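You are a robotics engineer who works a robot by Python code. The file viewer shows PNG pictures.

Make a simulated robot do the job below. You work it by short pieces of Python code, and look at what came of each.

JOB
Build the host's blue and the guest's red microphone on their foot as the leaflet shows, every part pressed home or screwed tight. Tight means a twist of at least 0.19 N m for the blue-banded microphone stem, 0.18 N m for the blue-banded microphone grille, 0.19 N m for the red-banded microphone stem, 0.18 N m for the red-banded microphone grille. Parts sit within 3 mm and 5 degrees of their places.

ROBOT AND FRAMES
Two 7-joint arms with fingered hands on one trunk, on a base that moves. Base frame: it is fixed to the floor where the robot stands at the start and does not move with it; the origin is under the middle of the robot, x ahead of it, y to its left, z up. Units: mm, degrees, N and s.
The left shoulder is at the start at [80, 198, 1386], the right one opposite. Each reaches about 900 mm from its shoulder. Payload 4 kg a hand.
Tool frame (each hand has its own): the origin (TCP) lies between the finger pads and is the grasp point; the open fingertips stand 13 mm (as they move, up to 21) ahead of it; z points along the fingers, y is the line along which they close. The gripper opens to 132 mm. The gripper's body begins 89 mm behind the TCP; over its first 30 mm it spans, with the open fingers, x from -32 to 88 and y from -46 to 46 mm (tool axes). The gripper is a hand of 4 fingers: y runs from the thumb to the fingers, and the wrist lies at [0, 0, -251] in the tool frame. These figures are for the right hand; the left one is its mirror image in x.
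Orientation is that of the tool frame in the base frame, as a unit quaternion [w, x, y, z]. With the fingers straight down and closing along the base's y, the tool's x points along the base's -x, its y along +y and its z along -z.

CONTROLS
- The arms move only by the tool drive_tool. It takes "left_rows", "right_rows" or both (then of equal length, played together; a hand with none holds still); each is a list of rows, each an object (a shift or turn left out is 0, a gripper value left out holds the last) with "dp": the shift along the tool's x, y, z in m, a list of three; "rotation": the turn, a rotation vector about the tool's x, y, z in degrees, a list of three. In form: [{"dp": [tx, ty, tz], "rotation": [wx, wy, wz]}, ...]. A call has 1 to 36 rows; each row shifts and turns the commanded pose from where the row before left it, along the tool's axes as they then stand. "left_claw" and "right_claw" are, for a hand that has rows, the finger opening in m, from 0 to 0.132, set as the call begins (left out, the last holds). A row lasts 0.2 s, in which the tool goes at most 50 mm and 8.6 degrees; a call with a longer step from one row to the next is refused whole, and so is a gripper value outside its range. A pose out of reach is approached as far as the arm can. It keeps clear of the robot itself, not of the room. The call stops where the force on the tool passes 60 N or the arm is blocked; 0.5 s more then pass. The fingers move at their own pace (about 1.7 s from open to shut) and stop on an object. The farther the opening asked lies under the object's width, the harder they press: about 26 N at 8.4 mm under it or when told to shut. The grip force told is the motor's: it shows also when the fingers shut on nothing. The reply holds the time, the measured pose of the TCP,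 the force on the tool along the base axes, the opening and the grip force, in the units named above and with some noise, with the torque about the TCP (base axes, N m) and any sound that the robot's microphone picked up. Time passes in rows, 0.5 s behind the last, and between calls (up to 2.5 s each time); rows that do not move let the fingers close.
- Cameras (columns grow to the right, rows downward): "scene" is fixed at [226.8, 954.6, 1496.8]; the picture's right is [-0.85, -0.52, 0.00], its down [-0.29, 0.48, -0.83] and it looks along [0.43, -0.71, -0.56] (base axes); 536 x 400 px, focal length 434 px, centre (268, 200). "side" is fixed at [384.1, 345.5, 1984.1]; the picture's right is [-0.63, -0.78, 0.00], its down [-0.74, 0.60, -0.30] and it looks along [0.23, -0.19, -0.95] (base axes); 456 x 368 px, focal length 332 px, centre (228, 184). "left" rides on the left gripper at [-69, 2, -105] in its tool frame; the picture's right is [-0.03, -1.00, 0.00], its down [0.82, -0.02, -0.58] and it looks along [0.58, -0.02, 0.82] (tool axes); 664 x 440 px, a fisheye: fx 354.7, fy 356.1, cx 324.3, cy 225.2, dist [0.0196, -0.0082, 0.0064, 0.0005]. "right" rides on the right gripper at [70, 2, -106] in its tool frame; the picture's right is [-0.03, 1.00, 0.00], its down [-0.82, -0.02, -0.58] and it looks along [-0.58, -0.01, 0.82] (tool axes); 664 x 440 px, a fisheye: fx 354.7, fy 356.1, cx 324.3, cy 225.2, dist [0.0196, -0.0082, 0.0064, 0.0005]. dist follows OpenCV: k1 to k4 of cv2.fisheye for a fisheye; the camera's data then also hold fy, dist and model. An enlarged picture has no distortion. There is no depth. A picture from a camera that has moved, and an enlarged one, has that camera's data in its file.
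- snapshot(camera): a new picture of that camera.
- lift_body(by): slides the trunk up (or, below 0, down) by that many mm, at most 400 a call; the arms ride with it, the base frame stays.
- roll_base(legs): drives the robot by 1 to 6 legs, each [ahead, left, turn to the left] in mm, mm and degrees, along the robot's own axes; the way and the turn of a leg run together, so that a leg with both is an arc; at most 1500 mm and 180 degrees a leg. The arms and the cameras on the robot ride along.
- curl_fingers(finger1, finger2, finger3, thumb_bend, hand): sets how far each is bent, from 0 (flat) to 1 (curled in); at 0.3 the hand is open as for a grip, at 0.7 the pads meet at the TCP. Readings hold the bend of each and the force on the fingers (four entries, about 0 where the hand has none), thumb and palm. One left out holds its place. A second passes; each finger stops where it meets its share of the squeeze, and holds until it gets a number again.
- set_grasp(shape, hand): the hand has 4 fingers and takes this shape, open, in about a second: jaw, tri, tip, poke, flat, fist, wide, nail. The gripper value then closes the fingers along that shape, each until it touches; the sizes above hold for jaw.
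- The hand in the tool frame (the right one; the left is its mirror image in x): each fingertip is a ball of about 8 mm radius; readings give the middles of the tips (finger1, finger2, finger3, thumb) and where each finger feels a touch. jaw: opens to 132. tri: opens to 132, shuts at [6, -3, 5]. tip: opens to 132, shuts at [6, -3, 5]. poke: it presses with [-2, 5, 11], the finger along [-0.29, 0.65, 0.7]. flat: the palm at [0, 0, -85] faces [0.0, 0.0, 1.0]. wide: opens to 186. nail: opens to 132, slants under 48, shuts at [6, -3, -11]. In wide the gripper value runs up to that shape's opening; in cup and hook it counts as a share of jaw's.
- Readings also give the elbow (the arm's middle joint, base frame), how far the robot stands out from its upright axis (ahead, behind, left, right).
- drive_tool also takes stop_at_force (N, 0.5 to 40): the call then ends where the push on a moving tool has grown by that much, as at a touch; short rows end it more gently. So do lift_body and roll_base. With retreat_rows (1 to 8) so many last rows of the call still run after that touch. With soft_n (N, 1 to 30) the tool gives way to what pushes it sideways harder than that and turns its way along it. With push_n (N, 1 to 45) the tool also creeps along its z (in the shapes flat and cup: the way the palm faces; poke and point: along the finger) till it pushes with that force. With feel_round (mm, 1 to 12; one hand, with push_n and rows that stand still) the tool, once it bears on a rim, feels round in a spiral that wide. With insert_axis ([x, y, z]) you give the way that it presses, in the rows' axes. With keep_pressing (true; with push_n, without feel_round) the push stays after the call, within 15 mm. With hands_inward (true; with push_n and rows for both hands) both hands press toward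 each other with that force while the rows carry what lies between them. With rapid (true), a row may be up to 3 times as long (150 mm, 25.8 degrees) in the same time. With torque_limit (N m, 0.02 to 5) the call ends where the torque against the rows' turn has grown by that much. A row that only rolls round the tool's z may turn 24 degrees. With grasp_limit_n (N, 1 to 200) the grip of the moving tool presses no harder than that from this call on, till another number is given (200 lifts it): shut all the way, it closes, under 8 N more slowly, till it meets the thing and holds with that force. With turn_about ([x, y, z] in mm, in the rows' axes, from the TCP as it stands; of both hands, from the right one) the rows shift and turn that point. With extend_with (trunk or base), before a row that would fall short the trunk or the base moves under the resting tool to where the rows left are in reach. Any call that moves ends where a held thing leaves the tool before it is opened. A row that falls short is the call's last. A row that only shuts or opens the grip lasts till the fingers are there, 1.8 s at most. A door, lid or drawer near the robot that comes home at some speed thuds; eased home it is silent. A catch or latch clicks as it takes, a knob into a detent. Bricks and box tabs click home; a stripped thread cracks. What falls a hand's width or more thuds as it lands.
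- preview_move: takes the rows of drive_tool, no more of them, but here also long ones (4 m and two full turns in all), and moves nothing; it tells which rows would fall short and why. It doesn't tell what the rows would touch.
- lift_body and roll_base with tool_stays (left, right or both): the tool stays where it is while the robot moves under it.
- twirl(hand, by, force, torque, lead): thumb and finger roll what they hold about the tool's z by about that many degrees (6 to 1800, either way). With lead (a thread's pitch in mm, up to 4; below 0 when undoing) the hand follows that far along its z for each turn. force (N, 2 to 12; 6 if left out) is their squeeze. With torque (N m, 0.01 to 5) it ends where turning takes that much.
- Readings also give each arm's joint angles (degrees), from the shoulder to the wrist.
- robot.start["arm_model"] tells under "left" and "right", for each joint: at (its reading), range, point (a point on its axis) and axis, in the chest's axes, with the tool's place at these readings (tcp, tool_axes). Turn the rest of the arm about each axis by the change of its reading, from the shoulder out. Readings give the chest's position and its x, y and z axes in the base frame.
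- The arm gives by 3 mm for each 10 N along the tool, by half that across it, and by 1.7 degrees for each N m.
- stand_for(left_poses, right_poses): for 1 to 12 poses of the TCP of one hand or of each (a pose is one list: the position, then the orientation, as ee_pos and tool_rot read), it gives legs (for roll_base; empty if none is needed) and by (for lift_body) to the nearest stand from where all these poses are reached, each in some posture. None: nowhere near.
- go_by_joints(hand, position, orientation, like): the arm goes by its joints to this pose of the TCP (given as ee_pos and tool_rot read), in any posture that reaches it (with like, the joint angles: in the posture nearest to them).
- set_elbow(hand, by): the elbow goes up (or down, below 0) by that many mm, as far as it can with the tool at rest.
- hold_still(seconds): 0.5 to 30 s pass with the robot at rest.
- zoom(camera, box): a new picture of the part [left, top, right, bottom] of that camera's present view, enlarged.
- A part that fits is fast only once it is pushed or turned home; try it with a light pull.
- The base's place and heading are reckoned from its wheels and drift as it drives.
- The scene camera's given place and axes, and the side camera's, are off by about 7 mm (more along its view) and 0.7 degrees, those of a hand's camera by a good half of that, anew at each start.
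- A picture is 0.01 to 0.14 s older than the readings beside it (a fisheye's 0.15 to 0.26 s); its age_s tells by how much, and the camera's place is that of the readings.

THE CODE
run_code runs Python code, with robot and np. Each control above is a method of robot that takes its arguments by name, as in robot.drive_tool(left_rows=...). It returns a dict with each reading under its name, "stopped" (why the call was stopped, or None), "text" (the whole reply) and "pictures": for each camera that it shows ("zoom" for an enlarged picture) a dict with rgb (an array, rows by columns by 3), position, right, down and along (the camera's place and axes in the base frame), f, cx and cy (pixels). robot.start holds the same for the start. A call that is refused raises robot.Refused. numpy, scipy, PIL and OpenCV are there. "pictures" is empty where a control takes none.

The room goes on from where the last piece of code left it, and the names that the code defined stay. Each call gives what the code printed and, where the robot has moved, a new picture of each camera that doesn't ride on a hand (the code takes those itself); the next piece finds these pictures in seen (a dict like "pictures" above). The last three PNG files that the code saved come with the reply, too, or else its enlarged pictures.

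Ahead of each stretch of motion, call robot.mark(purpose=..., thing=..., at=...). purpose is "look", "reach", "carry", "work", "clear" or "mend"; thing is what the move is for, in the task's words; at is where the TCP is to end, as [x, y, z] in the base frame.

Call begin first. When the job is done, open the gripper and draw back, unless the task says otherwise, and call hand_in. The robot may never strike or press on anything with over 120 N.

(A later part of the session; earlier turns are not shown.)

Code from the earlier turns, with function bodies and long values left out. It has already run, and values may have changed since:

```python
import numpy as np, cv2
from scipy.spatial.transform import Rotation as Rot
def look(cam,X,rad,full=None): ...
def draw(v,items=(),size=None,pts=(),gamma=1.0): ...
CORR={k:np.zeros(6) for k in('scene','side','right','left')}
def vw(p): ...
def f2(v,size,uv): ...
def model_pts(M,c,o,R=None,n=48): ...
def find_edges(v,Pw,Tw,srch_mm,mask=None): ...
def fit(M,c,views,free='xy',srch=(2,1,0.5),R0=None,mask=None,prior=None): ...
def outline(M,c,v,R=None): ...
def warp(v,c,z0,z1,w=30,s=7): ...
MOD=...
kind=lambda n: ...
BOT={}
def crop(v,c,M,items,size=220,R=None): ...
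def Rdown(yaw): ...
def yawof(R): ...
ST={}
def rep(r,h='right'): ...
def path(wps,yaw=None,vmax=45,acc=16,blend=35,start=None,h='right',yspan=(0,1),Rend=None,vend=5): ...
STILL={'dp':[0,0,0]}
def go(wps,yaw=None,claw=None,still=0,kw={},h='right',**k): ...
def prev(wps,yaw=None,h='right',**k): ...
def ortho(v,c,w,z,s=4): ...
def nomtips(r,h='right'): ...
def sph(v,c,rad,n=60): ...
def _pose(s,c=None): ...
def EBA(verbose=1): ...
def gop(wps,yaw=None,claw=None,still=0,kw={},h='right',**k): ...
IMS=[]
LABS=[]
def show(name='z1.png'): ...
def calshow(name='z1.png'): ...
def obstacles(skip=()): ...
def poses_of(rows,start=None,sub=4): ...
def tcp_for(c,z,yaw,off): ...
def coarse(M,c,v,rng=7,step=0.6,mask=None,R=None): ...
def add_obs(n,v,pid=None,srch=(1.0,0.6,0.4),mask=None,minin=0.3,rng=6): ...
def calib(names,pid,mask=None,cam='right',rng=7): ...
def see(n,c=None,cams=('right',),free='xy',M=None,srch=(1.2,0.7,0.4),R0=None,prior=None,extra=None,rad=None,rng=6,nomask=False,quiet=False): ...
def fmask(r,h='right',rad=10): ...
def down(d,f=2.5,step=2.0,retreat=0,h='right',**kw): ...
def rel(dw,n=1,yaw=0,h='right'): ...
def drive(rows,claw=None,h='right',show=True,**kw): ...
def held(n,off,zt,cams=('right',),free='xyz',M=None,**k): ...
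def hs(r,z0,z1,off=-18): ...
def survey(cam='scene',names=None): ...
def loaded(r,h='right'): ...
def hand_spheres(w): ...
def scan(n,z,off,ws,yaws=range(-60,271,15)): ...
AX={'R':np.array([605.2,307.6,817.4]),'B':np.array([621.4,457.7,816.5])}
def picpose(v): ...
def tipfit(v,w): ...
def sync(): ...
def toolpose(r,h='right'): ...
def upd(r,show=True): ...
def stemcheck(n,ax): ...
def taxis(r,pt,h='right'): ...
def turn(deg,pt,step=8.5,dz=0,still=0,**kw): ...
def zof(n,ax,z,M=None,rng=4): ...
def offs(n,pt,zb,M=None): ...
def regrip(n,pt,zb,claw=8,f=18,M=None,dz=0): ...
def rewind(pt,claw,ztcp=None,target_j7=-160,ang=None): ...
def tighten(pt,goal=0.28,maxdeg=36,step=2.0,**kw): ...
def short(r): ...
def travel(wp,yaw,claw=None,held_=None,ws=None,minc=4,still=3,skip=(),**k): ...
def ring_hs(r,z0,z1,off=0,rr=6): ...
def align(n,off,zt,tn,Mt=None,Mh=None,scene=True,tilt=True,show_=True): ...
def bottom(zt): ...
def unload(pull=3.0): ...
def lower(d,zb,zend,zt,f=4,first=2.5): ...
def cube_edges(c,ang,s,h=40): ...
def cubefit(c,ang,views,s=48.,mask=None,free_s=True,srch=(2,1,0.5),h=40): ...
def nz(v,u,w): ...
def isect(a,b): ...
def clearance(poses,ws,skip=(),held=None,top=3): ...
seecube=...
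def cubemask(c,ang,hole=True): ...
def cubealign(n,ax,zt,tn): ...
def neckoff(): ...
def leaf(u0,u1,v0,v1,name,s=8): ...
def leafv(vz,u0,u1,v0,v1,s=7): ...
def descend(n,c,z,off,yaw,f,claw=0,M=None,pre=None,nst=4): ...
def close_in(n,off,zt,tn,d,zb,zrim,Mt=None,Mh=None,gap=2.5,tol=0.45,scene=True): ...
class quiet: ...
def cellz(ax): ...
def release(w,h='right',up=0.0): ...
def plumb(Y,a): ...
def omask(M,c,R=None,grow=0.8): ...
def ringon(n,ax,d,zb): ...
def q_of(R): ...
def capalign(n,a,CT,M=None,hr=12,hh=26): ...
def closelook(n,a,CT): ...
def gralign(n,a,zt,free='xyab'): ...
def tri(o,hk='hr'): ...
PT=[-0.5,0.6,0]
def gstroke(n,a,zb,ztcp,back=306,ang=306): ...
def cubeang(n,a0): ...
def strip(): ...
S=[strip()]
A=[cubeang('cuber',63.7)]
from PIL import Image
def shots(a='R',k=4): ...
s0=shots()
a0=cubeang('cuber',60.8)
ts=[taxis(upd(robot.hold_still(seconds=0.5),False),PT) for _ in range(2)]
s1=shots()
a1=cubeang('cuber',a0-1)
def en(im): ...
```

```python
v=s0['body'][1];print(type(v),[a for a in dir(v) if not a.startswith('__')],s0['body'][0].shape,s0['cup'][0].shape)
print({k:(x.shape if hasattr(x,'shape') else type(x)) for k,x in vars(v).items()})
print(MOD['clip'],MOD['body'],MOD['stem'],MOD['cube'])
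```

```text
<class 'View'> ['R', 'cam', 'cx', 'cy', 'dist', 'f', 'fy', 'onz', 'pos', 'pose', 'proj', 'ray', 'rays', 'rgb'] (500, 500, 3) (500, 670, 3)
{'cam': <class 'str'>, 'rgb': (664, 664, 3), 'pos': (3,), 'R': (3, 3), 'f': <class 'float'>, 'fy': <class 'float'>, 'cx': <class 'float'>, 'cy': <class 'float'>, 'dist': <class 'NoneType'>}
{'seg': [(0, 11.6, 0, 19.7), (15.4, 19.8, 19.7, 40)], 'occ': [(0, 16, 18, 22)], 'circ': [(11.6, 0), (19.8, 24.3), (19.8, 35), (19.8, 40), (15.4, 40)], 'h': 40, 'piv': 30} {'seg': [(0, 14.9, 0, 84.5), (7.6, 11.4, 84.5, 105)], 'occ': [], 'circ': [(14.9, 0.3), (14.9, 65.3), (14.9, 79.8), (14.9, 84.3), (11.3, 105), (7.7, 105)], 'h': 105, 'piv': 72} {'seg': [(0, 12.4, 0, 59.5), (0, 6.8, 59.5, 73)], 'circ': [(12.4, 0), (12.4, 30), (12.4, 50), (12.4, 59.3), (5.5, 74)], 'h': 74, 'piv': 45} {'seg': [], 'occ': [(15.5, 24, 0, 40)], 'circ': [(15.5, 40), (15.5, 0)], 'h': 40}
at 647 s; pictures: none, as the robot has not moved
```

```python
import scipy.ndimage as ni
def edgeprof(img,v,c,r,z,span=50,win=0.9,ch=None,step=0.25):
    sc=img.shape[0]/v.rgb.shape[0];o=v.pose()[0];a0=np.degrees(np.arctan2(o[1]-c[1],o[0]-c[0]))
    ph=np.arange(a0-span,a0+span,step);ds=np.arange(-win,win+1e-6,0.02)
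    P=np.array([[c[0]+(r+d)*np.cos(np.radians(p)),c[1]+(r+d)*np.sin(np.radians(p)),z] for p in ph for d in ds])
    uv=np.asarray(v.proj(P));uv=uv[0] if uv.ndim==3 else uv
    uv=(uv[:,:2]+0.5)*sc-0.5
    I=np.stack([ni.map_coordinates(img[...,k],[uv[:,1],uv[:,0]],order=3) for k in range(3)],-1).reshape(len(ph),len(ds),3)
    return ph,ds,I
def edgepos(ph,ds,I,half=0.25):
    G=np.linalg.norm(ni.gaussian_filter1d(I,2.5,axis=1,order=1),axis=2)
    k=G.argmax(1);d0=ds[k]
    x=(ph-ph.mean())/50;w=np.ones(len(x))
    for _ in range(10):
        co=np.polyfit(x,d0,2,w=w);res=d0-np.polyval(co,x);w=1/np.sqrt(1+(res/0.05)**2)**2
    tr=np.polyval(co,x);W=np.exp(-((ds[None]-tr[:,None])/half)**4)*G**2
    return (W*ds[None]).sum(1)/W.sum(1),tr
def phase(ph,e,Ns=(32,)):
    x=(ph-ph.mean())/50;out=[]
    for N in Ns:
        A=np.c_[np.vander(x,5),np.cos(N*np.radians(ph)),np.sin(N*np.radians(ph))];w=np.ones(len(x))
        for _ in range(5):
            co=np.linalg.lstsq(A*w[:,None],e*w,rcond=None)[0];res=e-A@co;w=1/np.sqrt(1+(res/0.03)**2)
        out.append((N,round(float(np.hypot(*co[-2:])),3),round(float(np.degrees(np.arctan2(co[-1],co[-2]))/N%(360/N)),2),round(float(res.std()),3)))
    return out
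print(np.asarray(v.proj(np.array([[604.8,307.3,983.],[604.8,307.3,990.]]))))
cH=np.array([604.3,308.6]);cS=np.array([604.9,307.9])
tests=[('body band','body',cH,14.9,905.4+65.3,40),('ring low','body',cH,18.6,990.2,32),('grille low','body',cH,20.8,1000.3,30),('cup rim','cup',cS,19.8,886.2+24.3,50),('cup rim2','cup',cS,19.8,886.2+19.7,50),('stem band top','stem',cS,12.4,827.6+50,50),('stem band low','stem',cS,12.4,827.6+30,50)]
rows=[]
for nm,k,c,rr,z,sp in tests:
    row=[]
    for s in (s0,s1):
        ph,ds,I=edgeprof(s[k][0],s[k][1],c,rr,z,sp,win=1.5);e,tr=edgepos(ph,ds,I)
        best=sorted(phase(ph,e,(16,20,24,28,32,36,40,48)),key=lambda t:-t[1])[:2];print(nm,best)
        im=np.clip(I.transpose(1,0,2)[::-1],0,255).astype(np.uint8);row.append(np.array(Image.fromarray(im).resize((700,120))))
    rows.append(np.hstack(row))
Image.fromarray(np.vstack(rows)).save('z1.png')
```

```text
[[330.52275176 342.99827267]
 [332.3206693  384.6011815 ]]
body band [(32, 0.014, 10.74, 0.011), (24, 0.01, 0.88, 0.014)]
body band [(32, 0.019, 6.21, 0.011), (16, 0.007, 2.75, 0.016)]
ring low [(28, 0.027, 3.02, 0.05), (32, 0.026, 5.91, 0.063)]
ring low [(32, 0.027, 1.4, 0.019), (36, 0.016, 3.25, 0.022)]
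grille low [(40, 0.028, 8.62, 0.02), (36, 0.018, 6.66, 0.024)]
grille low [(32, 0.029, 1.12, 0.074), (20, 0.027, 4.6, 0.064)]
cup rim [(32, 0.012, 3.89, 0.014), (28, 0.009, 12.54, 0.015)]
cup rim [(32, 0.009, 2.79, 0.016), (28, 0.008, 11.92, 0.016)]
cup rim2 [(20, 0.012, 15.07, 0.03), (40, 0.012, 0.55, 0.031)]
cup rim2 [(40, 0.01, 8.41, 0.033), (20, 0.009, 13.42, 0.031)]
stem band top [(24, 0.008, 8.93, 0.015), (32, 0.008, 5.28, 0.015)]
stem band top [(24, 0.008, 8.51, 0.015), (28, 0.008, 11.97, 0.015)]
stem band low [(32, 0.008, 5.32, 0.013), (24, 0.007, 8.54, 0.013)]
stem band low [(32, 0.009, 5.6, 0.011), (24, 0.004, 8.9, 0.012)]
at 647 s; pictures: z1.png
```

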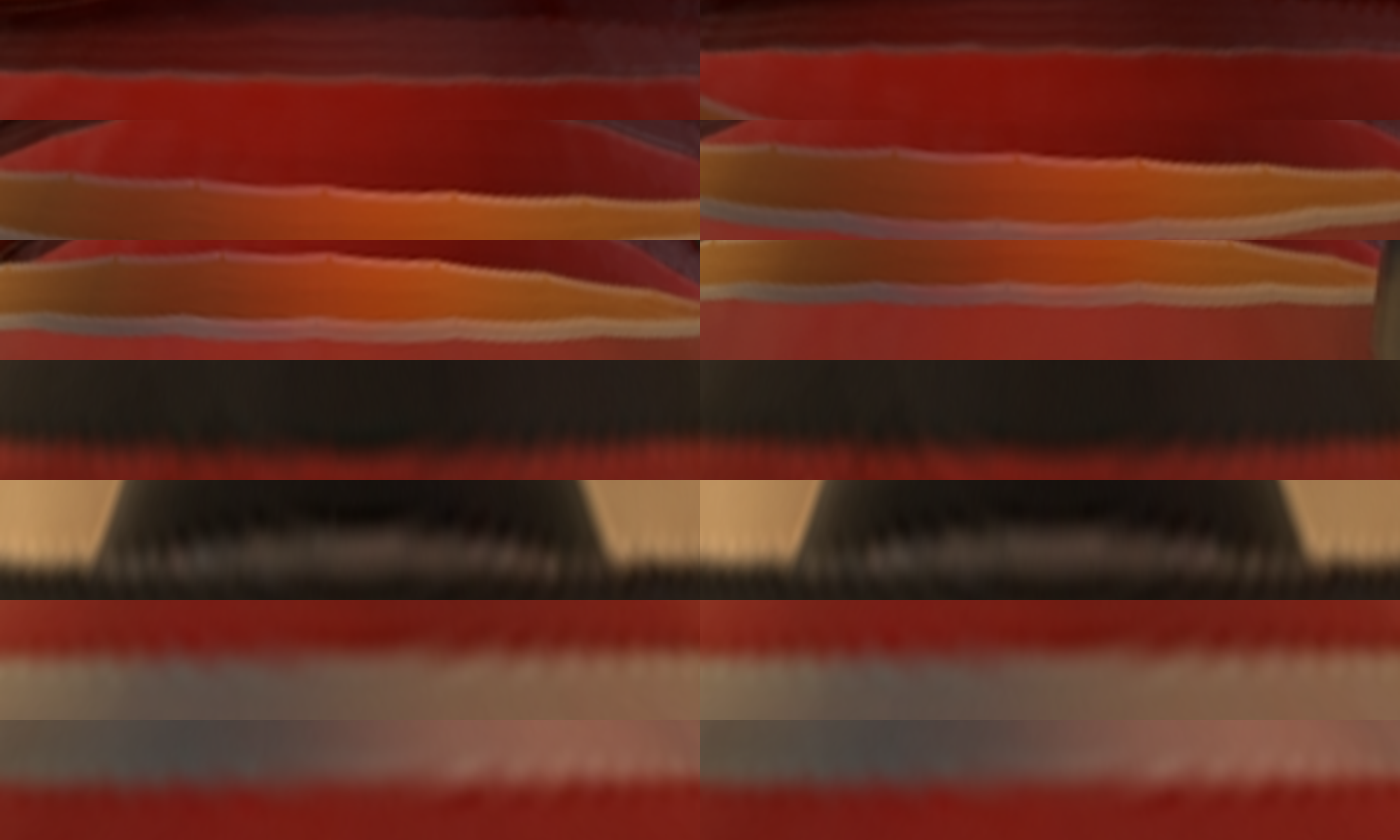

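```python
r=drive([STILL]*6,push_n=1.5)
def Rleft(psi,pitch=0):
    a=np.radians(psi);b=np.radians(pitch)
    z=np.array([np.cos(a)*np.cos(b),np.sin(a)*np.cos(b),-np.sin(b)]);y=np.array([-np.sin(a),np.cos(a),0]);return np.c_[np.cross(y,z),y,z]
def ltcp(a,psi,pitch=0,back=0,z=978.3):
    R=Rleft(psi,pitch);return np.r_[LAX[a],z]-R@np.array([-18,0,4.5+back])
LAX={'R':np.array([604.6,308.0]),'B':np.array([621.4,456.3])}
print(toolpose(ST['r'],'left'),ST['r']['left_ee_pos'],list(CORR.keys()))
for a,psi,pi in (('R',-30,0),('R',-18,0),('R',-6,0),('R',-30,12),('B',-6,0),('B',10,0)):
    wp=[ltcp(a,psi,pi,130),ltcp(a,psi,pi,0)]
    rows=path(wp,None,h='left',Rend=Rleft(psi,pi),yspan=(0,0.62),blend=20)
    print(a,psi,pi,len(rows),robot.preview_move(left_rows=rows)['text'][:520])
```

```text
t 648.0 p [ 603.7  307.  1024.5] yaw -75.8 tilt 0.2 F [2.6, -0.5, 2.5] T [-0.01, -0.05, 0.07] w 22.5 g 18.3 ff [20.9, 19.8, 19.2, 0.1, 16.4, 0.0] J7 135.3 chest 1425.5 | stop: None
    left_mean force: [0.2, 0.04, 0.47] / right_mean force: [0.08, -1.74, 5.84] / right_touch: [[14.8, 13.4, 4.4], [-14.8, 13.4, 4.0], [-14.6, -13.6, 4.8], [16.8, -12.1, 3.7]] / right joints allow a turn about the tool's z of: [30.0, -340.0] / stops so far: 1
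(array([ 276.1,  466.5, 1063.9]), array([[-0.76455214, -0.64455678, -0.00256561],
       [-0.64456078,  0.76455214,  0.00119275],
       [ 0.00119275,  0.00256561, -0.999996  ]])) [276.1, 466.5, 1063.9] ['scene', 'side', 'right', 'left']
R -30 0 26 left hand would fall short: row 7, 8, 9, 10, 11, 12, 13, 14, 15, 16, 17, 18, 19, 20, 21, 22, 23 (row 7: joint 5 at its end (1 is at the shoulder); short by 14.0 mm and 6.0 degrees; another posture of the arm reaches the last pose; with extend_with the robot looks for a place from which the rows are in reach)
left fingertips at the last pose, as now bent (base frame): [[642.0, 371.0, 979.0], [642.0, 371.0, 943.0], [568.0, 243.0, 943.0], [568.0, 243.0, 979.0]]
R -18 0 25 left hand would fall short: row 7, 8, 9, 10, 11, 12, 13, 14, 15, 16, 18, 20, 21, 24 (row 7: joint 5 at its end (1 is at the shoulder); short by 14.0 mm and 6.0 degrees; another posture of the arm reaches the last pose; with extend_with the robot looks for a place from which the rows are in reach)
left fingertips at the last pose, as now bent (base frame): [[628.0, 377.0, 979.0], [628.0, 377.0, 943.0], [582.0, 236.0, 943.0], [582.0, 236.0, 979.0]]
R -6 0 24 left hand would fall short: row 7, 8, 9, 10, 11, 12, 13, 14, 15, 18, 20, 22 (row 7: joint 5 at its end (1 is at the shoulder); short by 7.0 mm and 3.0 degrees; another posture of the arm reaches the last pose; with extend_with the robot looks for a place from which the rows are in reach)
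left fingertips at the last pose, as now bent (base frame): [[613.0, 381.0, 979.0], [613.0, 381.0, 943.0], [597.0, 233.0, 943.0], [597.0, 233.0, 979.0]]
R -30 12 24 left hand would fall short: row 7, 8, 9, 10, 11, 12, 13, 14, 15, 16, 17, 18, 19, 20, 21, 24 (row 7: joint 5 at its end (1 is at the shoulder); short by 8.0 mm and 4.0 degrees; another posture of the arm reaches the last pose; with extend_with the robot looks for a place from which the rows are in reach)
left fingertips at the last pose, as now bent (base frame): [[642.0, 371.0, 979.0], [635.0, 374.0, 944.0], [561.0, 246.0, 943.0], [568.0, 242.0, 979.0]]
B -6 0 24 left hand would fall short: row 7, 8, 9, 10, 11, 12, 13, 14, 15, 16, 17, 19, 20, 21, 22 (row 7: joint 5 at its end (1 is at the shoulder); short by 15.0 mm and 6.0 degrees; another posture of the arm reaches the last pose; with extend_with the robot looks for a place from which the rows are in reach)
left fingertips at the last pose, as now bent (base frame): [[630.0, 529.0, 979.0], [630.0, 529.0, 943.0], [614.0, 382.0, 943.0], [614.0, 382.0, 979.0]]
B 10 0 22 left hand would fall short: row 7, 8, 9, 10, 11, 12, 13, 14, 18 (row 7: joint 5 at its end (1 is at the shoulder); short by 3.0 mm and 1.0 degrees; another posture of the arm reaches the last pose; with extend_with the robot looks for a place from which the rows are in reach)
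left fingertips at the last pose, as now bent (base frame): [[609.0, 528.0, 979.0], [609.0, 528.0, 943.0], [635.0, 382.0, 943.0], [635.0, 382.0, 979.0]]
at 648 s; pictures: scene, side
```

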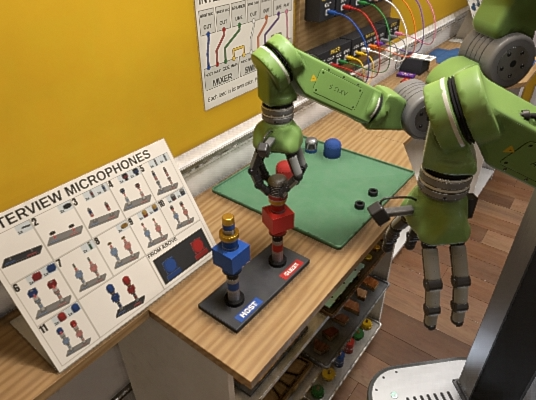

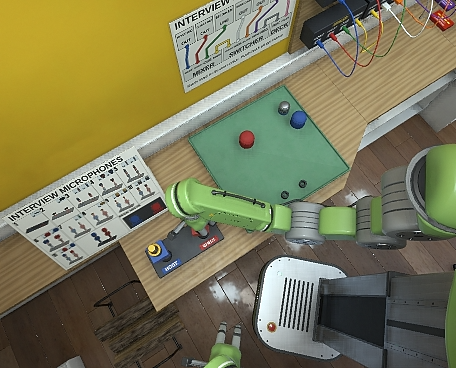

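```python
from scipy.optimize import least_squares
AM=robot.start['arm_model']['left'];print(AM)
def fkL(q,r=None,pts=False):
    r=r or ST['r'];C=np.array(r['chest axes']).T;c0=np.array(r['chest position'])
    R=np.eye(3);t=np.zeros(3);P=[]
    for i in range(7):
        pt=np.array(AM['point'][i]);ax=np.array(AM['axis'][i]);P.append(c0+C@(R@pt+t))
        Ri=Rot.from_rotvec(ax*np.radians(q[i]-AM['at'][i])).as_matrix();ti=pt-Ri@pt
        t=R@ti+t;R=R@Ri
    p=c0+C@(R@np.array(AM['tcp'])+t);Rt=C@R@np.array(AM['tool_axes']).T
    return (p,Rt,np.array(P)) if pts else (p,Rt)
q0=np.array(ST['r']['left_joint angles']);print(q0,fkL(q0,pts=True))
RG=np.array(AM['range'])
def ikL(p,R,qi,wm=0.02):
    mid=RG.mean(1);hw=(RG[:,1]-RG[:,0])/2
    def f(q):
        a,B=fkL(q);return np.r_[a-p,Rot.from_matrix(B@R.T).as_rotvec()*200,wm*20*((q-mid)/hw)**3]
    s=least_squares(f,np.clip(qi,RG[:,0]+1,RG[:,1]-1),bounds=(RG[:,0],RG[:,1]));return s.x,np.linalg.norm(s.fun[:6])
rng=np.random.default_rng(0)
for a,psi,bk in (('R',-25,130),('R',-25,0),('R',0,0),('B',-6,0)):
    sols=[]
    for i in range(25):
        q,e=ikL(ltcp(a,psi,0,bk),Rleft(psi),rng.uniform(RG[:,0],RG[:,1]))
        if e<0.5 and not any(np.abs(q-s).max()<15 for s in sols): sols.append(q)
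    print(a,psi,bk)
    for q in sols: print('   ',q.round(0),'margin',np.minimum(q-RG[:,0],RG[:,1]-q).min().round(0),'elbow',fkL(q,pts=True)[2][3].round(0),'dq',np.abs(q-q0).max().round(0))
```

```text
{'at': [-7.19, -58.76, 95.11, 80.69, 109.51, 159.83, -153.32], 'range': [[-107.0, 107.0], [-66.0, 124.0], [-26.0, 95.0], [2.0, 147.0], [-164.0, 164.0], [-164.0, 164.0], [-172.0, 172.0]], 'point': [[78.3, 198.4, 100.2], [78.4, 198.3, 0.1], [-64.0, 216.3, -87.2], [63.7, 200.1, -200.9], [166.2, 187.2, -188.5], [349.4, 164.1, -93.9], [349.6, 164.1, -163.9]], 'axis': [[-0.0012, 0.0006, 1.0], [-0.1252, -0.9921, 0.0004], [-0.1252, -0.9921, 0.0004], [-0.1252, -0.9921, 0.0004], [-0.8831, 0.1112, -0.4558], [-0.7746, 0.3894, 0.4984], [-0.0024, -0.0003, 1.0]], 'slides': [False, False, False, False, False, False, False], 'tcp': [350.0, 164.2, -345.3], 'tool_axes': [[-1.0, 0.001, -0.0024], [0.001, 1.0, 0.0003], [0.0024, 0.0003, -1.0]]}
[  -7.1  -55.6   89.1   83.2  110.4  158.8 -152.4] (array([ 275.94166496,  466.74006529, 1063.97764639]), array([[-7.63904685e-01, -6.45271971e-01, -3.81857670e-04],
       [-6.45274722e-01,  7.63901298e-01,  1.29390037e-03],
       [-5.00237267e-04,  1.23468900e-03, -1.00000302e+00]]), array([[  47.32659   ,  317.70512   , 1525.61022   ],
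       [  47.35745832,  317.61310635, 1425.51007   ],
       [ -68.84901189,  242.02637763, 1330.62508823],
       [  34.08561404,  308.88723402, 1210.49325155],
       [ 120.72908842,  365.30420079, 1222.1350355 ],
       [ 276.05603839,  466.39879921, 1315.37837698],
       [ 276.06736891,  466.49340646, 1245.37808436]]))
R -25 130
    [ -4. -14.  10.  76. 121. -74.  -0.] margin 36.0 elbow [  32.  306. 1093.] dq 233.0
    [ -4. -31.  50.  42. -97.  77. 127.] margin 35.0 elbow [  52.  321. 1135.] dq 280.0
R -25 0
    [-23.  -9.  37.  36. -79.  56. 129.] margin 34.0 elbow [ 126.  341. 1128.] dq 281.0
    [-23.   1.   9.  61. 125. -53. -14.] margin 35.0 elbow [ 110.  336. 1098.] dq 212.0
R 0 0
    [-42.  -9.  16.  64.  -0.  23.  79.] margin 42.0 elbow [  74.  317. 1097.] dq 232.0
B -6 0
    [-13.  -3.  31.  36. -69.  48. 126.] margin 34.0 elbow [ 137.  364. 1126.] dq 278.0
    [-13.   5.   7.  57. 130. -45. -23.] margin 33.0 elbow [ 125.  358. 1102.] dq 204.0
at 648 s; pictures: none, as the robot has not moved
```

```python
def cont(qs,poses):
    q=np.array(qs,float)
    for nm,p,R in poses:
        q,e=ikL(p,R,q,wm=0.01);print('   ',nm,q.round(0),round(e,2),'elbow',fkL(q,pts=True)[2][3].round(0))
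    return q
seq=[('R pre',ltcp('R',-28,0,150),Rleft(-28)),('R mid',ltcp('R',-28,0,70),Rleft(-28)),('R',ltcp('R',-28),Rleft(-28)),('R-16',ltcp('R',-16),Rleft(-16)),('R-4',ltcp('R',-4),Rleft(-4)),('R back',ltcp('R',-4,0,110),Rleft(-4)),('B pre',ltcp('B',-6,0,120),Rleft(-6)),('B',ltcp('B',-6),Rleft(-6))]
qpre,_=ikL(seq[0][1],seq[0][2],[-4,-31,50,42,-97,77,127],0.01);cont(qpre,seq)
LP=np.array([[x,y,z] for x in(-35,35) for y in(-82,0,82) for z in(13,-60)]+[[x,y,-120] for x in(-95,35) for y in(-46,46)])
for s in np.linspace(0,1,11):
    q=q0+(qpre-q0)*s;p,R,P=fkL(q,pts=True);W=p+LP@R.T
    dR=np.hypot(*(W[:,:2]-LAX['R']).T).min();dB=np.hypot(*(W[:,:2]-LAX['B']).T).min()
    print(round(s,1),p.round(0),'z',R[:,2].round(2),'minz',W[:,2].min().round(0),'dR',dR.round(0),'dB',dB.round(0),'wrist',P[6].round(0),'elb',P[3].round(0))
print(ST['r']['right_elbow'])
```

```text
R pre [   2.  -28.   49.   42. -106.   86.  126.] 0.0 elbow [  58.  327. 1133.]
    R mid [-12. -19.  45.  37. -93.  71. 129.] 0.0 elbow [  92.  341. 1131.]
    R [-22.  -7.  35.  36. -84.  61. 130.] 0.0 elbow [ 134.  346. 1127.]
    R-16 [-29. -16.  41.  38. -60.  43. 122.] 0.0 elbow [ 106.  329. 1128.]
    R-4 [-39. -13.  23.  58. -22.  25.  98.] 0.0 elbow [  77.  318. 1103.]
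    R back [-35. -25.   9.  85. -30.  26. 106.] 0.0 elbow [ -32.  311. 1101.]
    B pre [  1. -29.  51.  40. -84.  63. 127.] 0.0 elbow [  59.  328. 1136.]
    B [-13.  -3.  31.  36. -69.  48. 126.] 0.0 elbow [ 137.  364. 1126.]
0.0 [ 276.  467. 1064.] z [-0.  0. -1.] minz 1051.0 dR 276.0 dB 246.0 wrist [ 276.  466. 1245.] elb [  34.  309. 1210.]
0.1 [ 204.  553. 1052.] z [-0.31  0.31 -0.9 ] minz 1002.0 dR 365.0 dB 328.0 wrist [ 261.  497. 1215.] elb [  36.  310. 1201.]
0.2 [ 134.  614. 1089.] z [-0.61  0.52 -0.61] minz 1021.0 dR 431.0 dB 388.0 wrist [ 244.  521. 1199.] elb [  38.  311. 1192.]
0.3 [  94.  645. 1159.] z [-0.77  0.61 -0.17] minz 1110.0 dR 484.0 dB 428.0 wrist [ 234.  534. 1191.] elb [  40.  312. 1184.]
0.4 [  98.  644. 1241.] z [-0.76  0.58  0.3 ] minz 1161.0 dR 461.0 dB 412.0 wrist [ 236.  538. 1187.] elb [  42.  314. 1175.]
0.5 [ 150.  617. 1306.] z [-0.54  0.46  0.7 ] minz 1182.0 dR 397.0 dB 367.0 wrist [ 248.  534. 1178.] elb [  45.  316. 1167.]
0.6 [ 236.  572. 1331.] z [-0.18  0.27  0.95] minz 1198.0 dR 351.0 dB 309.0 wrist [ 269.  524. 1159.] elb [  47.  318. 1160.]
0.7 [ 334.  518. 1302.] z [0.23 0.05 0.97] minz 1172.0 dR 261.0 dB 204.0 wrist [ 292.  509. 1126.] elb [  50.  320. 1152.]
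0.8 [ 418.  463. 1220.] z [ 0.6  -0.17  0.78] minz 1091.0 dR 162.0 dB 153.0 wrist [ 309.  493. 1078.] elb [  53.  322. 1145.]
0.9 [ 467.  415. 1099.] z [ 0.83 -0.35  0.43] minz 1003.0 dR 131.0 dB 114.0 wrist [ 316.  478. 1021.] elb [  55.  325. 1139.]
1.0 [468. 381. 960.] z [ 0.88 -0.47 -0.  ] minz 925.0 dR 142.0 dB 104.0 wrist [308. 466. 960.] elb [  58.  327. 1133.]
[398.1, 110.8, 1165.7]
at 648 s; pictures: none, as the robot has not moved
```

```python
seq=[('R pre',ltcp('R',-32,0,150),Rleft(-32)),('R mid',ltcp('R',-32,0,70),Rleft(-32)),('R',ltcp('R',-32),Rleft(-32)),('R-20',ltcp('R',-20),Rleft(-20)),('R-12',ltcp('R',-12),Rleft(-12)),('R-8',ltcp('R',-8),Rleft(-8)),('R back',ltcp('R',-8,0,110),Rleft(-8)),('B pre',ltcp('B',-6,0,120),Rleft(-6)),('B',ltcp('B',-6),Rleft(-6))]
qA,_=ikL(seq[0][1],seq[0][2],[-4,-14,10,76,121,-74,0],0.01);cont(qA,seq)
for s in np.linspace(0,1,11):
    q=q0+(qA-q0)*s;p,R,P=fkL(q,pts=True);W=p+LP@R.T
    dR=np.hypot(*(W[:,:2]-LAX['R']).T).min();dB=np.hypot(*(W[:,:2]-LAX['B']).T).min()
    print(round(s,1),p.round(0),'z',R[:,2].round(2),'minz',W[:,2].min().round(0),'dR',dR.round(0),'dB',dB.round(0),'wrist',P[6].round(0),'elb',P[3].round(0))
```

```text
R pre [  4.  -9.  13.  68. 122. -92.   8.] 0.0 elbow [  61.  331. 1094.]
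    R mid [-10.  -3.  12.  62. 121. -75.  -1.] 0.0 elbow [  90.  342. 1097.]
    R [-20.   5.  10.  54. 123. -65.  -9.] 0.0 elbow [ 133.  349. 1105.]
    R-20 [-26.  -1.   8.  64. 128. -45. -20.] 0.0 elbow [  96.  329. 1095.]
    R-12 [-32.  -3.   5.  70. 139. -31. -36.] 0.0 elbow [  79.  322. 1091.]
    R-8 [-35.  -3.   3.  72. 150. -26. -49.] 0.0 elbow [  74.  320. 1090.]
    R back [-28. -21.   4.  87. 141. -32. -38.] 0.0 elbow [ -27.  302. 1098.]
    B pre [  2. -12.   9.  75. 122. -59.  -9.] 0.0 elbow [  40.  311. 1092.]
    B [-13.   5.   7.  57. 130. -45. -23.] 0.0 elbow [ 125.  358. 1102.]
0.0 [ 276.  467. 1064.] z [-0.  0. -1.] minz 1051.0 dR 276.0 dB 246.0 wrist [ 276.  466. 1245.] elb [  34.  309. 1210.]
0.1 [ 256.  554. 1037.] z [-0.1   0.31 -0.95] minz 996.0 dR 326.0 dB 269.0 wrist [ 274.  498. 1209.] elb [  36.  310. 1193.]
0.2 [ 260.  633. 1033.] z [-0.09  0.59 -0.8 ] minz 971.0 dR 368.0 dB 284.0 wrist [ 277.  526. 1179.] elb [  38.  311. 1177.]
0.3 [ 289.  693. 1043.] z [ 0.01  0.79 -0.61] minz 969.0 dR 377.0 dB 283.0 wrist [ 287.  549. 1153.] elb [  40.  312. 1162.]
0.4 [ 338.  725. 1056.] z [ 0.21  0.89 -0.4 ] minz 980.0 dR 363.0 dB 264.0 wrist [ 301.  563. 1129.] elb [  43.  314. 1148.]
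0.5 [ 398.  725. 1065.] z [ 0.45  0.87 -0.22] minz 992.0 dR 334.0 dB 235.0 wrist [ 317.  568. 1105.] elb [  45.  316. 1136.]
0.6 [ 457.  693. 1065.] z [ 0.69  0.72 -0.08] minz 998.0 dR 298.0 dB 194.0 wrist [ 332.  563. 1079.] elb [  48.  318. 1125.]
0.7 [ 502.  634. 1053.] z [0.89 0.47 0.01] minz 992.0 dR 247.0 dB 124.0 wrist [ 341.  550. 1051.] elb [  52.  321. 1115.]
0.8 [ 523.  556. 1030.] z [0.99 0.14 0.05] minz 973.0 dR 172.0 dB 75.0 wrist [ 344.  530. 1021.] elb [  55.  324. 1106.]
0.9 [514. 471. 998.] z [ 0.98 -0.21  0.04] minz 950.0 dR 123.0 dB 94.0 wrist [336. 508. 991.] elb [  58.  327. 1099.]
1.0 [474. 390. 960.] z [ 0.85 -0.53 -0.  ] minz 925.0 dR 142.0 dB 93.0 wrist [320. 486. 960.] elb [  61.  331. 1094.]
at 648 s; pictures: none, as the robot has not moved
```

```python
def rows_from(poses,p0,R0,vmax=40,wmax=8.0):
    P=[p0]+[p for p,_ in poses];RR=[R0]+[R for _,R in poses]
    seg=[max(np.linalg.norm(P[i+1]-P[i])/vmax,np.degrees(Rot.from_matrix(RR[i].T@RR[i+1]).magnitude())/wmax) for i in range(len(P)-1)]
    S=np.r_[0,np.cumsum(seg)];st=[0.4,0.8];n=int(np.ceil(S[-1]-2.4));w=np.array(st+[1]*n+st[::-1]);u=np.r_[0,np.cumsum(w)]/w.sum()*S[-1]
    from scipy.spatial.transform import Slerp
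    sl=Slerp(S+np.arange(len(S))*1e-9,Rot.from_matrix(np.array(RR)));Pi=np.array([np.interp(u,S,np.array(P)[:,k]) for k in range(3)]).T;Ri=sl(np.clip(u,0,S[-1])).as_matrix()
    return [{'dp':(Ri[i].T@(Pi[i+1]-Pi[i])/1000).tolist(),'rotation':np.degrees(Rot.from_matrix(Ri[i].T@Ri[i+1]).as_rotvec()).tolist()} for i in range(len(u)-1)],list(zip(Pi,Ri))
pL,RL=toolpose(ST['r'],'left');pe=ltcp('R',-32,0,130)
def design(bump,lead=1.0):
    out=[]
    for s in np.linspace(0,1,41)[1:]:
        pitch=90*(1-s);psi=40+(-32-40)*s**lead+bump*np.sin(np.pi*s)
        out.append((pL+(pe-pL)*s+np.array([0,0,25*np.sin(np.pi*s)]),Rleft(psi,pitch)))
    return out
for bump,lead in ((0,1),(20,1),(0,2),(20,2),(0,3),(35,2)):
    rows,ps=rows_from(design(bump,lead),pL,RL)
    print(bump,lead,len(rows),robot.preview_move(left_rows=rows)['text'][:260].split('\n')[0])
```

```text
0 1 17 left hand would fall short: row 8, 9, 10, 11, 12, 13, 14, 15, 16, 17 (row 8: joint 5 at its end (1 is at the shoulder); short by 5.0 mm and 2.0 degrees; another posture of the arm reaches the last pose; with extend_with the robot looks for a place from which t
20 1 17 left hand would fall short: row 9, 10, 11, 12, 13, 14, 15, 16, 17 (row 9: joint 5 at its end (1 is at the shoulder); short by 5.0 mm and 2.0 degrees; another posture of the arm reaches the last pose; with extend_with the robot looks for a place from which the 
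0 2 17 left hand would fall short: row 9, 10, 11, 12, 13, 14, 15, 16, 17 (row 9: joint 5 at its end (1 is at the shoulder); short by 9.0 mm and 4.0 degrees; another posture of the arm reaches the last pose; with extend_with the robot looks for a place from which the 
20 2 19 left hand would fall short: row 12, 13, 14, 15, 16, 17, 18, 19 (row 12: joint 5 at its end (1 is at the shoulder); short by 4.0 mm and 3.0 degrees; another posture of the arm reaches the last pose; with extend_with the robot looks for a place from which the ro
0 3 18 left hand would fall short: row 11, 12, 13, 14, 15, 16, 17, 18 (row 11: joint 5 at its end (1 is at the shoulder); short by 12.0 mm and 6.0 degrees; another posture of the arm reaches the last pose; with extend_with the robot looks for a place from which the r
35 2 21 left hand would fall short: row 15 (row 15: joint 5 at its end (1 is at the shoulder); short by 7.0 mm and 6.0 degrees; another posture of the arm reaches the last pose; with extend_with the robot looks for a place from which the rows are in reach)
at 648 s; pictures: scene, side
```

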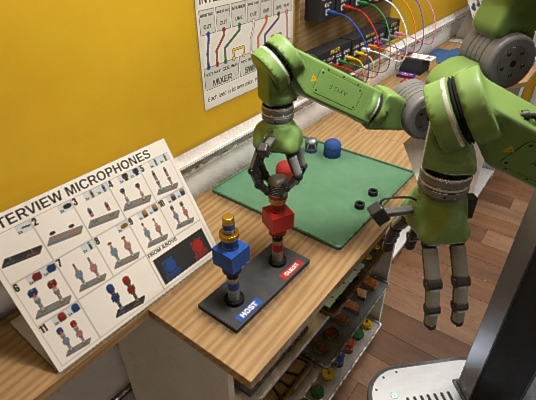

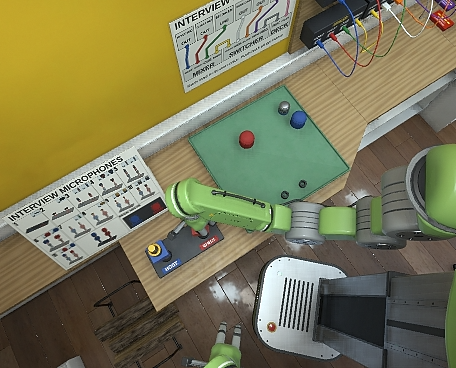

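```python
qA,_=ikL(pe,Rleft(-32),[4,-9,13,68,122,-92,8],0.01);print(qA.round(0))
def designJ(j5max,ex=1.0):
    out=[]
    for s in np.linspace(0,1,61)[1:]:
        q=q0+(qA-q0)*s;q[:4]=q0[:4]+(qA[:4]-q0[:4])*s**ex
        j6=q[5];q[4]=q0[4]+(j5max-q0[4])*np.sin(np.pi/2*min(1,(q0[5]-j6)/(q0[5]-40))) if j6>0 else j5max+(qA[4]-j5max)*(j6/qA[5])**1.5
        q[6]=0;p,R=fkL(q)
        # choose the roll that keeps y level
        best=min(np.arange(-172,60,1.0),key=lambda a:np.linalg.norm((R@Rot.from_rotvec([0,0,np.radians(a)]).as_matrix())[:,1]-(out[-1][1][:,1]*0.9+0.1*Rleft(40-72*s)[:,1] if out else RL[:,1])))
        out.append((p,R@Rot.from_rotvec([0,0,np.radians(best)]).as_matrix()))
    # take out what is left of the roll and place at the end
    dR=Rot.from_matrix(out[-1][1].T@Rleft(-32)).as_rotvec();dp=pe-out[-1][0];n=len(out)
    return [(p+dp*(i+1)/n,R@Rot.from_rotvec(dR*(i+1)/n).as_matrix()) for i,(p,R) in enumerate(out)]
CAND={}
for j5,ex in ((155,1),(150,1),(145,1),(138,1),(150,0.7),(145,0.7),(150,1.4),(140,1.4)):
    rows,ps=rows_from(designJ(j5,ex),pL,RL);CAND[j5,ex]=(rows,ps)
    W=np.vstack([p+LP@R.T for p,R in ps])
    print(j5,ex,len(rows),'maxy',max(p[1] for p,_ in ps).round(0),'dB',np.hypot(*(W[:,:2]-LAX['B']).T).min().round(0),robot.preview_move(left_rows=rows)['text'][:170].split('\n')[0])
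```

```text
[  0.  -8.  12.  67. 121. -87.   5.]
Traceback (most recent call last):
  File "code170", line 19, in <module>
    print(j5,ex,len(rows),'maxy',max(p[1] for p,_ in ps).round(0),'dB',np.hypot(*(W[:,:2]-LAX['B']).T).min().round(0),robot.preview_move(left_rows=rows)['text'][:170].split('\n')[0])
                                                                                                                      ~~~~~~~~~~~~~~~~~~^^^^^^^^^^^^^^^^
Refused: the rows must be a list of 1 to 36 entries
at 648 s; pictures: none, as the robot has not moved
```

```python
def design(bump,lead,pl,zb,pend=0,yb=0):
    out=[];pe=ltcp('R',-32,0,130)
    for s in np.linspace(0,1,41)[1:]:
        pitch=90*(1-s)**pl+pend*np.sin(np.pi*s**3);psi=40+(-32-40)*s**lead+bump*np.sin(np.pi*s)
        out.append((pL+(pe-pL)*s+np.array([0,yb,zb])*np.sin(np.pi*s),Rleft(psi,pitch)))
    return out
res=[]
for bump in (25,35,45):
  for lead in (2,):
    for pl,pend in ((1,0),(1.3,0),(1,-6),(1,6)):
      for yb in (0,50):
        rows,ps=rows_from(design(bump,lead,pl,25,pend,yb),pL,RL)
        W=np.vstack([p+LP@R.T for p,R in ps]);t=robot.preview_move(left_rows=rows)['text'].split('\n')[0]
        print(bump,lead,pl,pend,yb,len(rows),'dB',np.hypot(*(W[:,:2]-LAX['B']).T).min().round(0),t[:150].replace('left hand would fall short','').replace('(1 is at the shoulder)',''))
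```

```text
25 2 1 0 0 20 dB 78.0 : row 14, 15, 16, 17, 18, 19, 20 (row 14: joint 5 at its end ; short by 11.0 mm and 8.0 degrees; anoth
25 2 1 0 50 20 dB 78.0 : row 13, 14, 15, 16, 17, 18, 19, 20 (row 13: joint 5 at its end ; short by 12.0 mm and 8.0 degrees; a
25 2 1.3 0 0 20 dB 78.0 every row is in reach
25 2 1.3 0 50 20 dB 78.0 : row 13 (row 13: joint 5 at its end ; short by 5.0 mm and 3.0 degrees; another posture of the arm rea
25 2 1 -6 0 20 dB 78.0 : row 14 (row 14: joint 5 at its end ; short by 9.0 mm and 6.0 degrees; another posture of the arm rea
25 2 1 -6 50 20 dB 78.0 : row 13, 14, 15, 16, 17, 18, 19, 20 (row 13: joint 5 at its end ; short by 9.0 mm and 5.0 degrees; an
25 2 1 6 0 20 dB 78.0 : row 13, 14, 15, 16, 17, 18, 19, 20 (row 13: joint 5 at its end ; short by 5.0 mm and 4.0 degrees; an
25 2 1 6 50 20 dB 78.0 : row 12, 13, 14, 15, 16, 17, 18, 19, 20 (row 12: joint 5 at its end ; short by 7.0 mm and 4.0 degrees
35 2 1 0 0 21 dB 78.0 : row 15 (row 15: joint 5 at its end ; short by 7.0 mm and 6.0 degrees; another posture of the arm rea
35 2 1 0 50 21 dB 78.0 : row 14, 15, 16, 17, 18, 19, 20, 21 (row 14: joint 5 at its end ; short by 5.0 mm and 3.0 degrees; an
35 2 1.3 0 0 22 dB 78.0 every row is in reach
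35 2 1.3 0 50 22 dB 78.0 every row is in reach
35 2 1 -6 0 22 dB 78.0 every row is in reach
35 2 1 -6 50 22 dB 78.0 every row is in reach
35 2 1 6 0 21 dB 78.0 : row 15, 16, 17, 18, 19, 20, 21 (row 15: joint 5 at its end ; short by 10.0 mm and 8.0 degrees; anoth
35 2 1 6 50 21 dB 78.0 : row 14, 15, 16, 17, 18, 19, 20, 21 (row 14: joint 5 at its end ; short by 10.0 mm and 7.0 degrees; a
45 2 1 0 0 23 dB 78.0 every row is in reach
45 2 1 0 50 23 dB 78.0 every row is in reach
45 2 1.3 0 0 24 dB 78.0 : row 18 (row 18: the arm can't take that pose from this posture; short by 4.0 mm and 4.0 degrees; another posture of the ar
45 2 1.3 0 50 24 dB 78.0 every row is in reach
45 2 1 -6 0 24 dB 78.0 every row is in reach
45 2 1 -6 50 24 dB 78.0 every row is in reach
45 2 1 6 0 23 dB 78.0 : row 17, 18, 19, 20, 21, 22, 23 (row 17: joint 5 at its end ; short by 9.0 mm and 8.0 degrees; anothe
45 2 1 6 50 23 dB 78.0 : row 16, 17, 18, 19, 20, 21, 22, 23 (row 16: joint 5 at its end ; short by 5.0 mm and 5.0 degrees; an
at 648 s; pictures: scene, side
```

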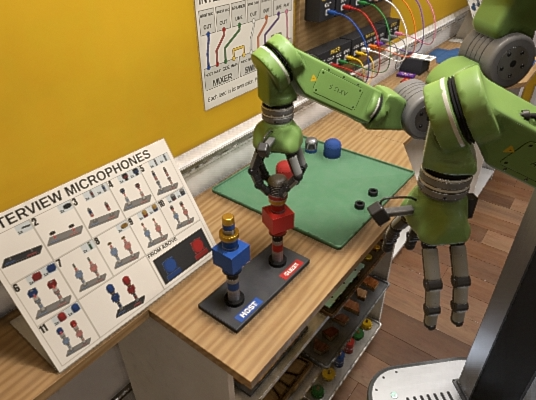

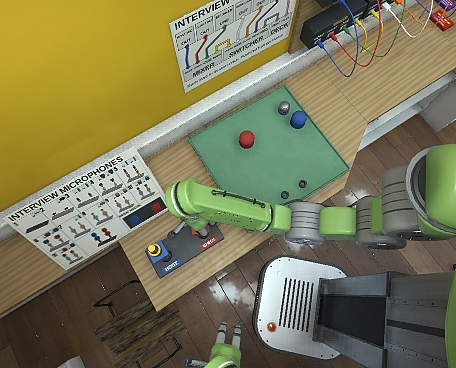

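```python
robot.mark(purpose='reach',thing="guest microphone's body, to hold it while the grille is tightened",at=ltcp('R',-32).tolist())
r=release(46)
pL,RL=toolpose(ST['r'],'left')
rows,ps=rows_from(design(35,2,1.3,25,0,0),pL,RL);n=len(rows)
w=np.sin(np.linspace(0.25,np.pi-0.25,n));w/=w.sum()
rr=[{'rotation':[0,0,-200*float(x)]} for x in w]
t=robot.preview_move(left_rows=rows,right_rows=rr)['text'];print(t[:200]);assert t.startswith('every')
r=upd(robot.drive_tool(left_rows=rows+[STILL]*3,right_rows=rr+[STILL]*3,left_claw=0.09))
print(r['left_ee_pos'],r['left_joint angles'],r['left_elbow'],r['left_fingertips'],r['left_bend']);print(toolpose(r,'left')[1].round(3),Rleft(-32).round(3))
Image.fromarray(robot.snapshot(camera='left')['pictures']['left']['rgb']).save('z1.png')
```

```text
t 649.6 p [ 603.   307.8 1023.5] yaw -76.0 tilt 0.3 F [-0.3, -0.2, 0.0] T [-0.01, -0.04, 0.02] w 45.5 g 0.0 ff [0.0, 0.0, 0.0, 0.1, 0.1, 0.0] J7 135.5 chest 1425.5 | stop: None
    left_mean force: [-0.03, 0.1, -0.08] / right_mean force: [0.51, -0.3, 1.14] / right joints allow a turn about the tool's z of: [30.0, -340.0] / stops so far: 1
every row is in reach
left fingertips at the last pose, as now bent (base frame): [[534.0, 438.0, 979.0], [534.0, 438.0, 943.0], [456.0, 312.0, 943.0], [456.0, 312.0, 979.0]]
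right fingertips at the l
t 655.5 p [ 604.2  309.1 1025. ] yaw 124.0 tilt 0.5 F [-0.4, 0.2, -0.2] T [0.0, 0.03, 0.01] w 45.5 g 0.0 ff [0.0, 0.0, 0.1, 0.0, 0.1, 0.0] J7 -37.8 chest 1421.5 | stop: None
    left_mean force: [-0.01, -0.17, -0.16] / right_mean force: [0.08, -0.06, 0.1] / left joints allow a turn about the tool's z of: [170.0, -170.0] / right joints allow a turn about the tool's z of: [230.0, -140.0] / stops so far: 1
[491.1, 378.6, 961.5] [0.1, -12.6, 21.9, 61.1, 121.8, -87.4, 5.0] [66.9, 330.8, 1097.8] [[-17.7, 53.3, 4.9], [18.6, 52.7, 5.2], [17.8, -53.0, 5.3], [-17.5, -53.0, 4.7]] [0.43, 0.43, 0.43, 0.45]
[[ 0.001  0.533  0.846]
 [-0.003  0.846 -0.533]
 [-1.    -0.002  0.002]] [[ 0.     0.53   0.848]
 [ 0.     0.848 -0.53 ]
 [-1.     0.    -0.   ]]
at 656 s; pictures: scene, side, z1.png
```

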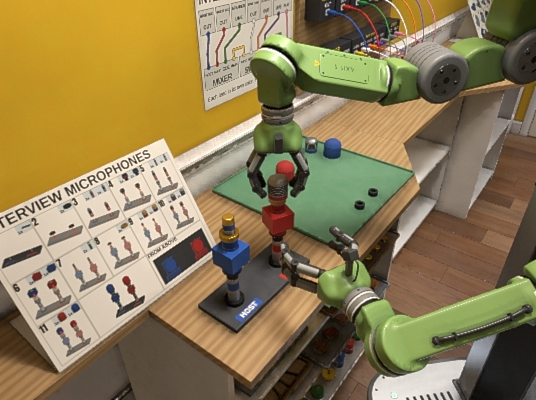

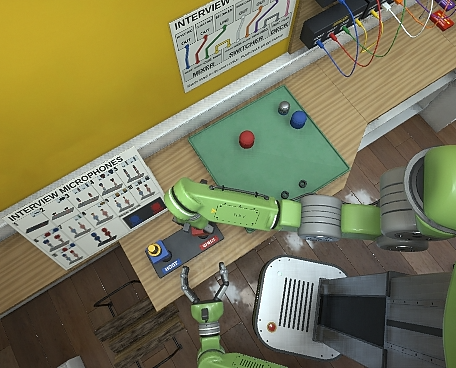

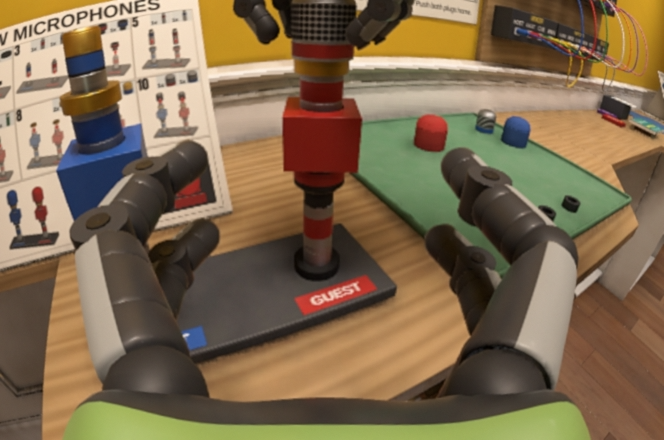

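```python
c,_,_=see('ringr',cams=('left',),free='xyz',rng=6)
tL=ltcp('R',-32)
rows=path([tL],None,h='left',Rend=Rleft(-32),vmax=30,acc=10)
t=robot.preview_move(left_rows=rows)['text'];print(t[:300]);assert t.startswith('every')
r=upd(robot.drive_tool(left_rows=rows+[STILL]*3))
def lcheck(a):
    r=ST['r'];p,R=toolpose(r,'left');tips=np.array([p+R@np.array(f) for f in r['left_fingertips']]);print('left',p,r['left_joint angles'],'tips',tips.round(1).tolist())
    IMS.clear();LABS.clear()
    c,_,_=see('ring'+a.lower(),cams=('left',),free='xyz',rng=4);print('ring in left tool',(R.T@(c-p)).round(1))
    IMS.clear();LABS.clear()
    def ball(t,v):
        o=v.pose()[0];d=(t-o)/np.linalg.norm(t-o);u=np.cross(d,[0,0,1]);u/=np.linalg.norm(u);w=np.cross(d,u);return np.array([t+8*(np.cos(x)*u+np.sin(x)*w) for x in np.linspace(0,6.28,24)])
    for cam,rad in (('scene',65),('left',70)):
        v=look(cam,np.r_[LAX[a],975],rad);IMS.append(draw(v,[np.vstack([ball(t,v) for t in tips]),outline(MOD['body'],BOT['body'+a.lower()],v)],600));LABS.append(cam)
    show()
lcheck('R')
```

```text
see ringr ('left',) [609.19 302.24 990.6 ] d [ 4.39 -5.06  0.4 ] tilt [0. 0.] med 0.03 inl 0.19
every row is in reach
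left fingertips at the last pose, as now bent (base frame): [[633.0, 352.0, 978.0], [633.0, 352.0, 942.0], [577.0, 262.0, 941.0], [577.0, 262.0, 977.0]]
t 657.8 p [ 603.5  309.4 1024.3] yaw 124.0 tilt 0.3 F [-0.2, 0.5, 0.3] T [-0.01, -0.03, 0.0] w 45.5 g 0.0 ff [0.0, 0.0, 0.0, 0.1, 0.1, 0.1] J7 -37.5 chest 1425.1 | stop: None
    left_mean force: [-0.18, -0.01, -0.37] / right_mean force: [0.01, -0.01, 0.09] / left joints allow a turn about the tool's z of: [160.0, -190.0] / stops so far: 1
left [600.3 309.5 959.4] [-20.1, 1.6, 16.6, 49.6, 123.9, -64.5, -9.9] tips [[632.5, 352.2, 977.2], [632.4, 351.7, 940.9], [576.9, 261.7, 941.5], [576.5, 261.9, 976.8]]
see ringr ('left',) [601.03 310.27 989.61] d [-3.77  2.97 -0.59] tilt [0. 0.] med 0.06 inl 0.37
ring in left tool [-30.2   1.1   0.1]
at 658 s; pictures: scene, side, z1.png
```

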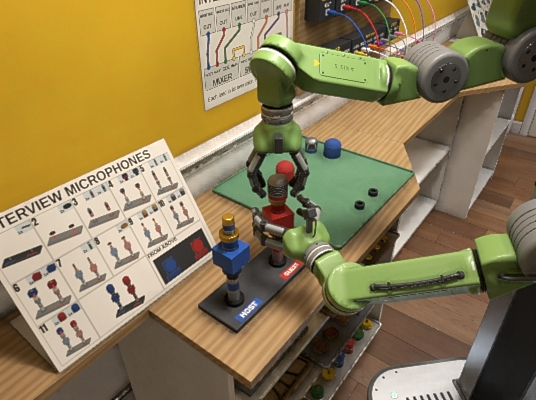

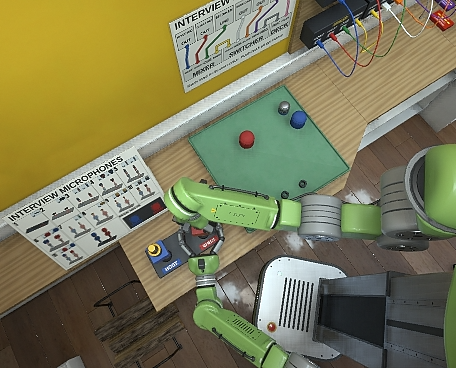

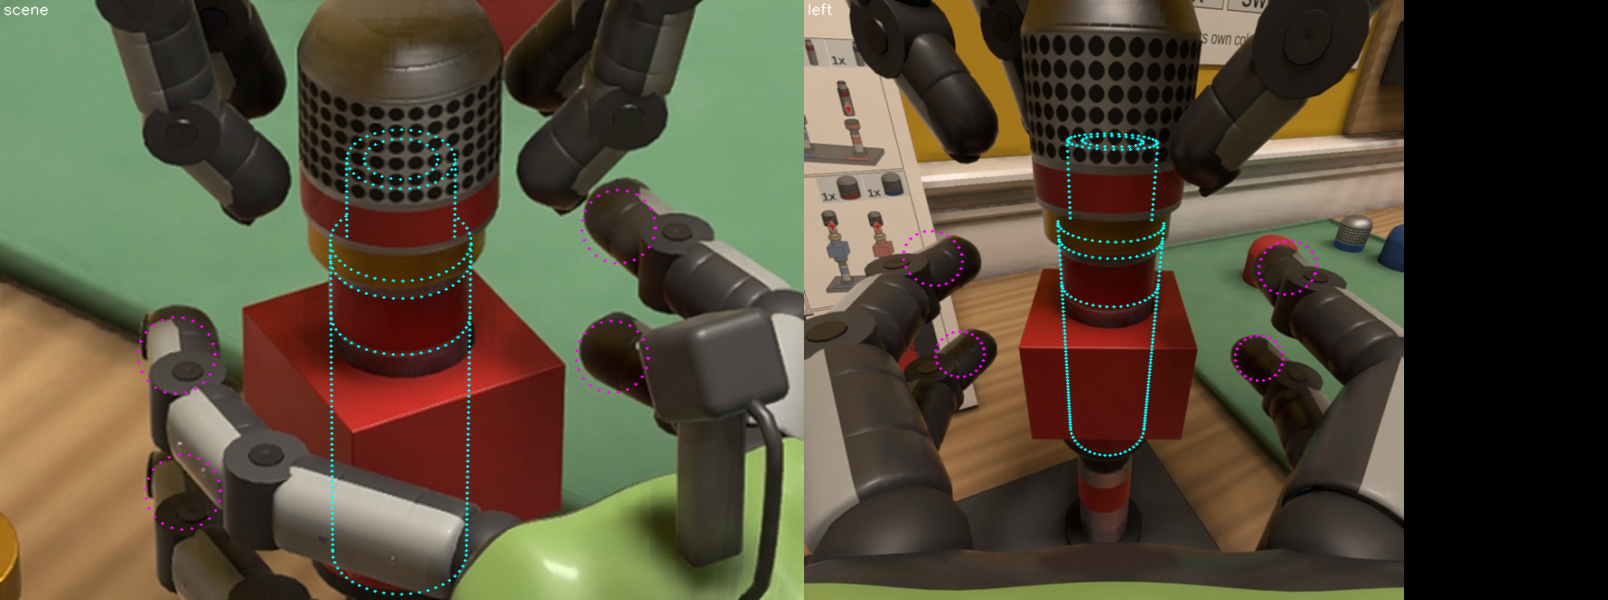

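```python
robot.mark(purpose='work',thing="hold the guest microphone's body",at=tL.tolist())
r=upd(robot.curl_fingers(finger1=0.7,thumb_bend=0.7,hand='left'))
def lprint(r): print({k[5:]:r.get(k) for k in ('left_ee_pos','left_ft_force','left_wrist_torque','left_finger forces','left_bend','left_touch','left_grasp_force','left_fingertips')})
lprint(r);lcheck('R')
```

```text
t 659.1 p [ 603.2  309.2 1025. ] yaw 123.9 tilt 0.4 F [-0.2, 0.7, 1.1] T [0.03, 0.01, -0.01] w 45.5 g 0.1 ff [0.0, 0.0, 0.0, 0.1, 0.1, 0.1] J7 -37.5 chest 1424.3 | stop: None
    left_mean force: [-0.99, -1.73, 0.14] / left_touch: [[-18.1, 22.0, 6.7], -, -, [-19.5, -6.2, 6.8]] / right_mean force: [0.0, -0.14, -0.28] / stops so far: 1
{'ee_pos': [598.5, 304.9, 958.4], 'ft_force': [-6.2, -7.4, 1.2], 'wrist_torque': [0.12, -0.09, -0.04], 'finger forces': [5.7, 0.0, 0.0, 0.0, 15.5, 0.0], 'bend': [0.57, 0.43, 0.43, 0.7], 'touch': [[-18.1, 22.0, 6.7], None, None, [-19.5, -6.2, 6.8]], 'grasp_force': 10.7, 'fingertips': [[-18.2, 26.8, 8.7], [18.6, 52.7, 5.2], [17.8, -53.0, 5.3], [-18.2, -10.6, 8.1]]}
left [598.5 304.9 958.4] [-20.2, 1.4, 16.6, 49.7, 123.8, -64.8, -10.1] tips [[620.1, 322.8, 976.7], [631.0, 346.8, 940.1], [574.8, 257.3, 940.3], [599.7, 291.5, 976.5]]
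see ringr ('left',) [601.75 309.91 989.37] d [-3.05  2.61 -0.83] tilt [0. 0.] med 0.06 inl 0.29
ring in left tool [-30.9   6.1  -0. ]
at 659 s; pictures: scene, side, z1.png
```

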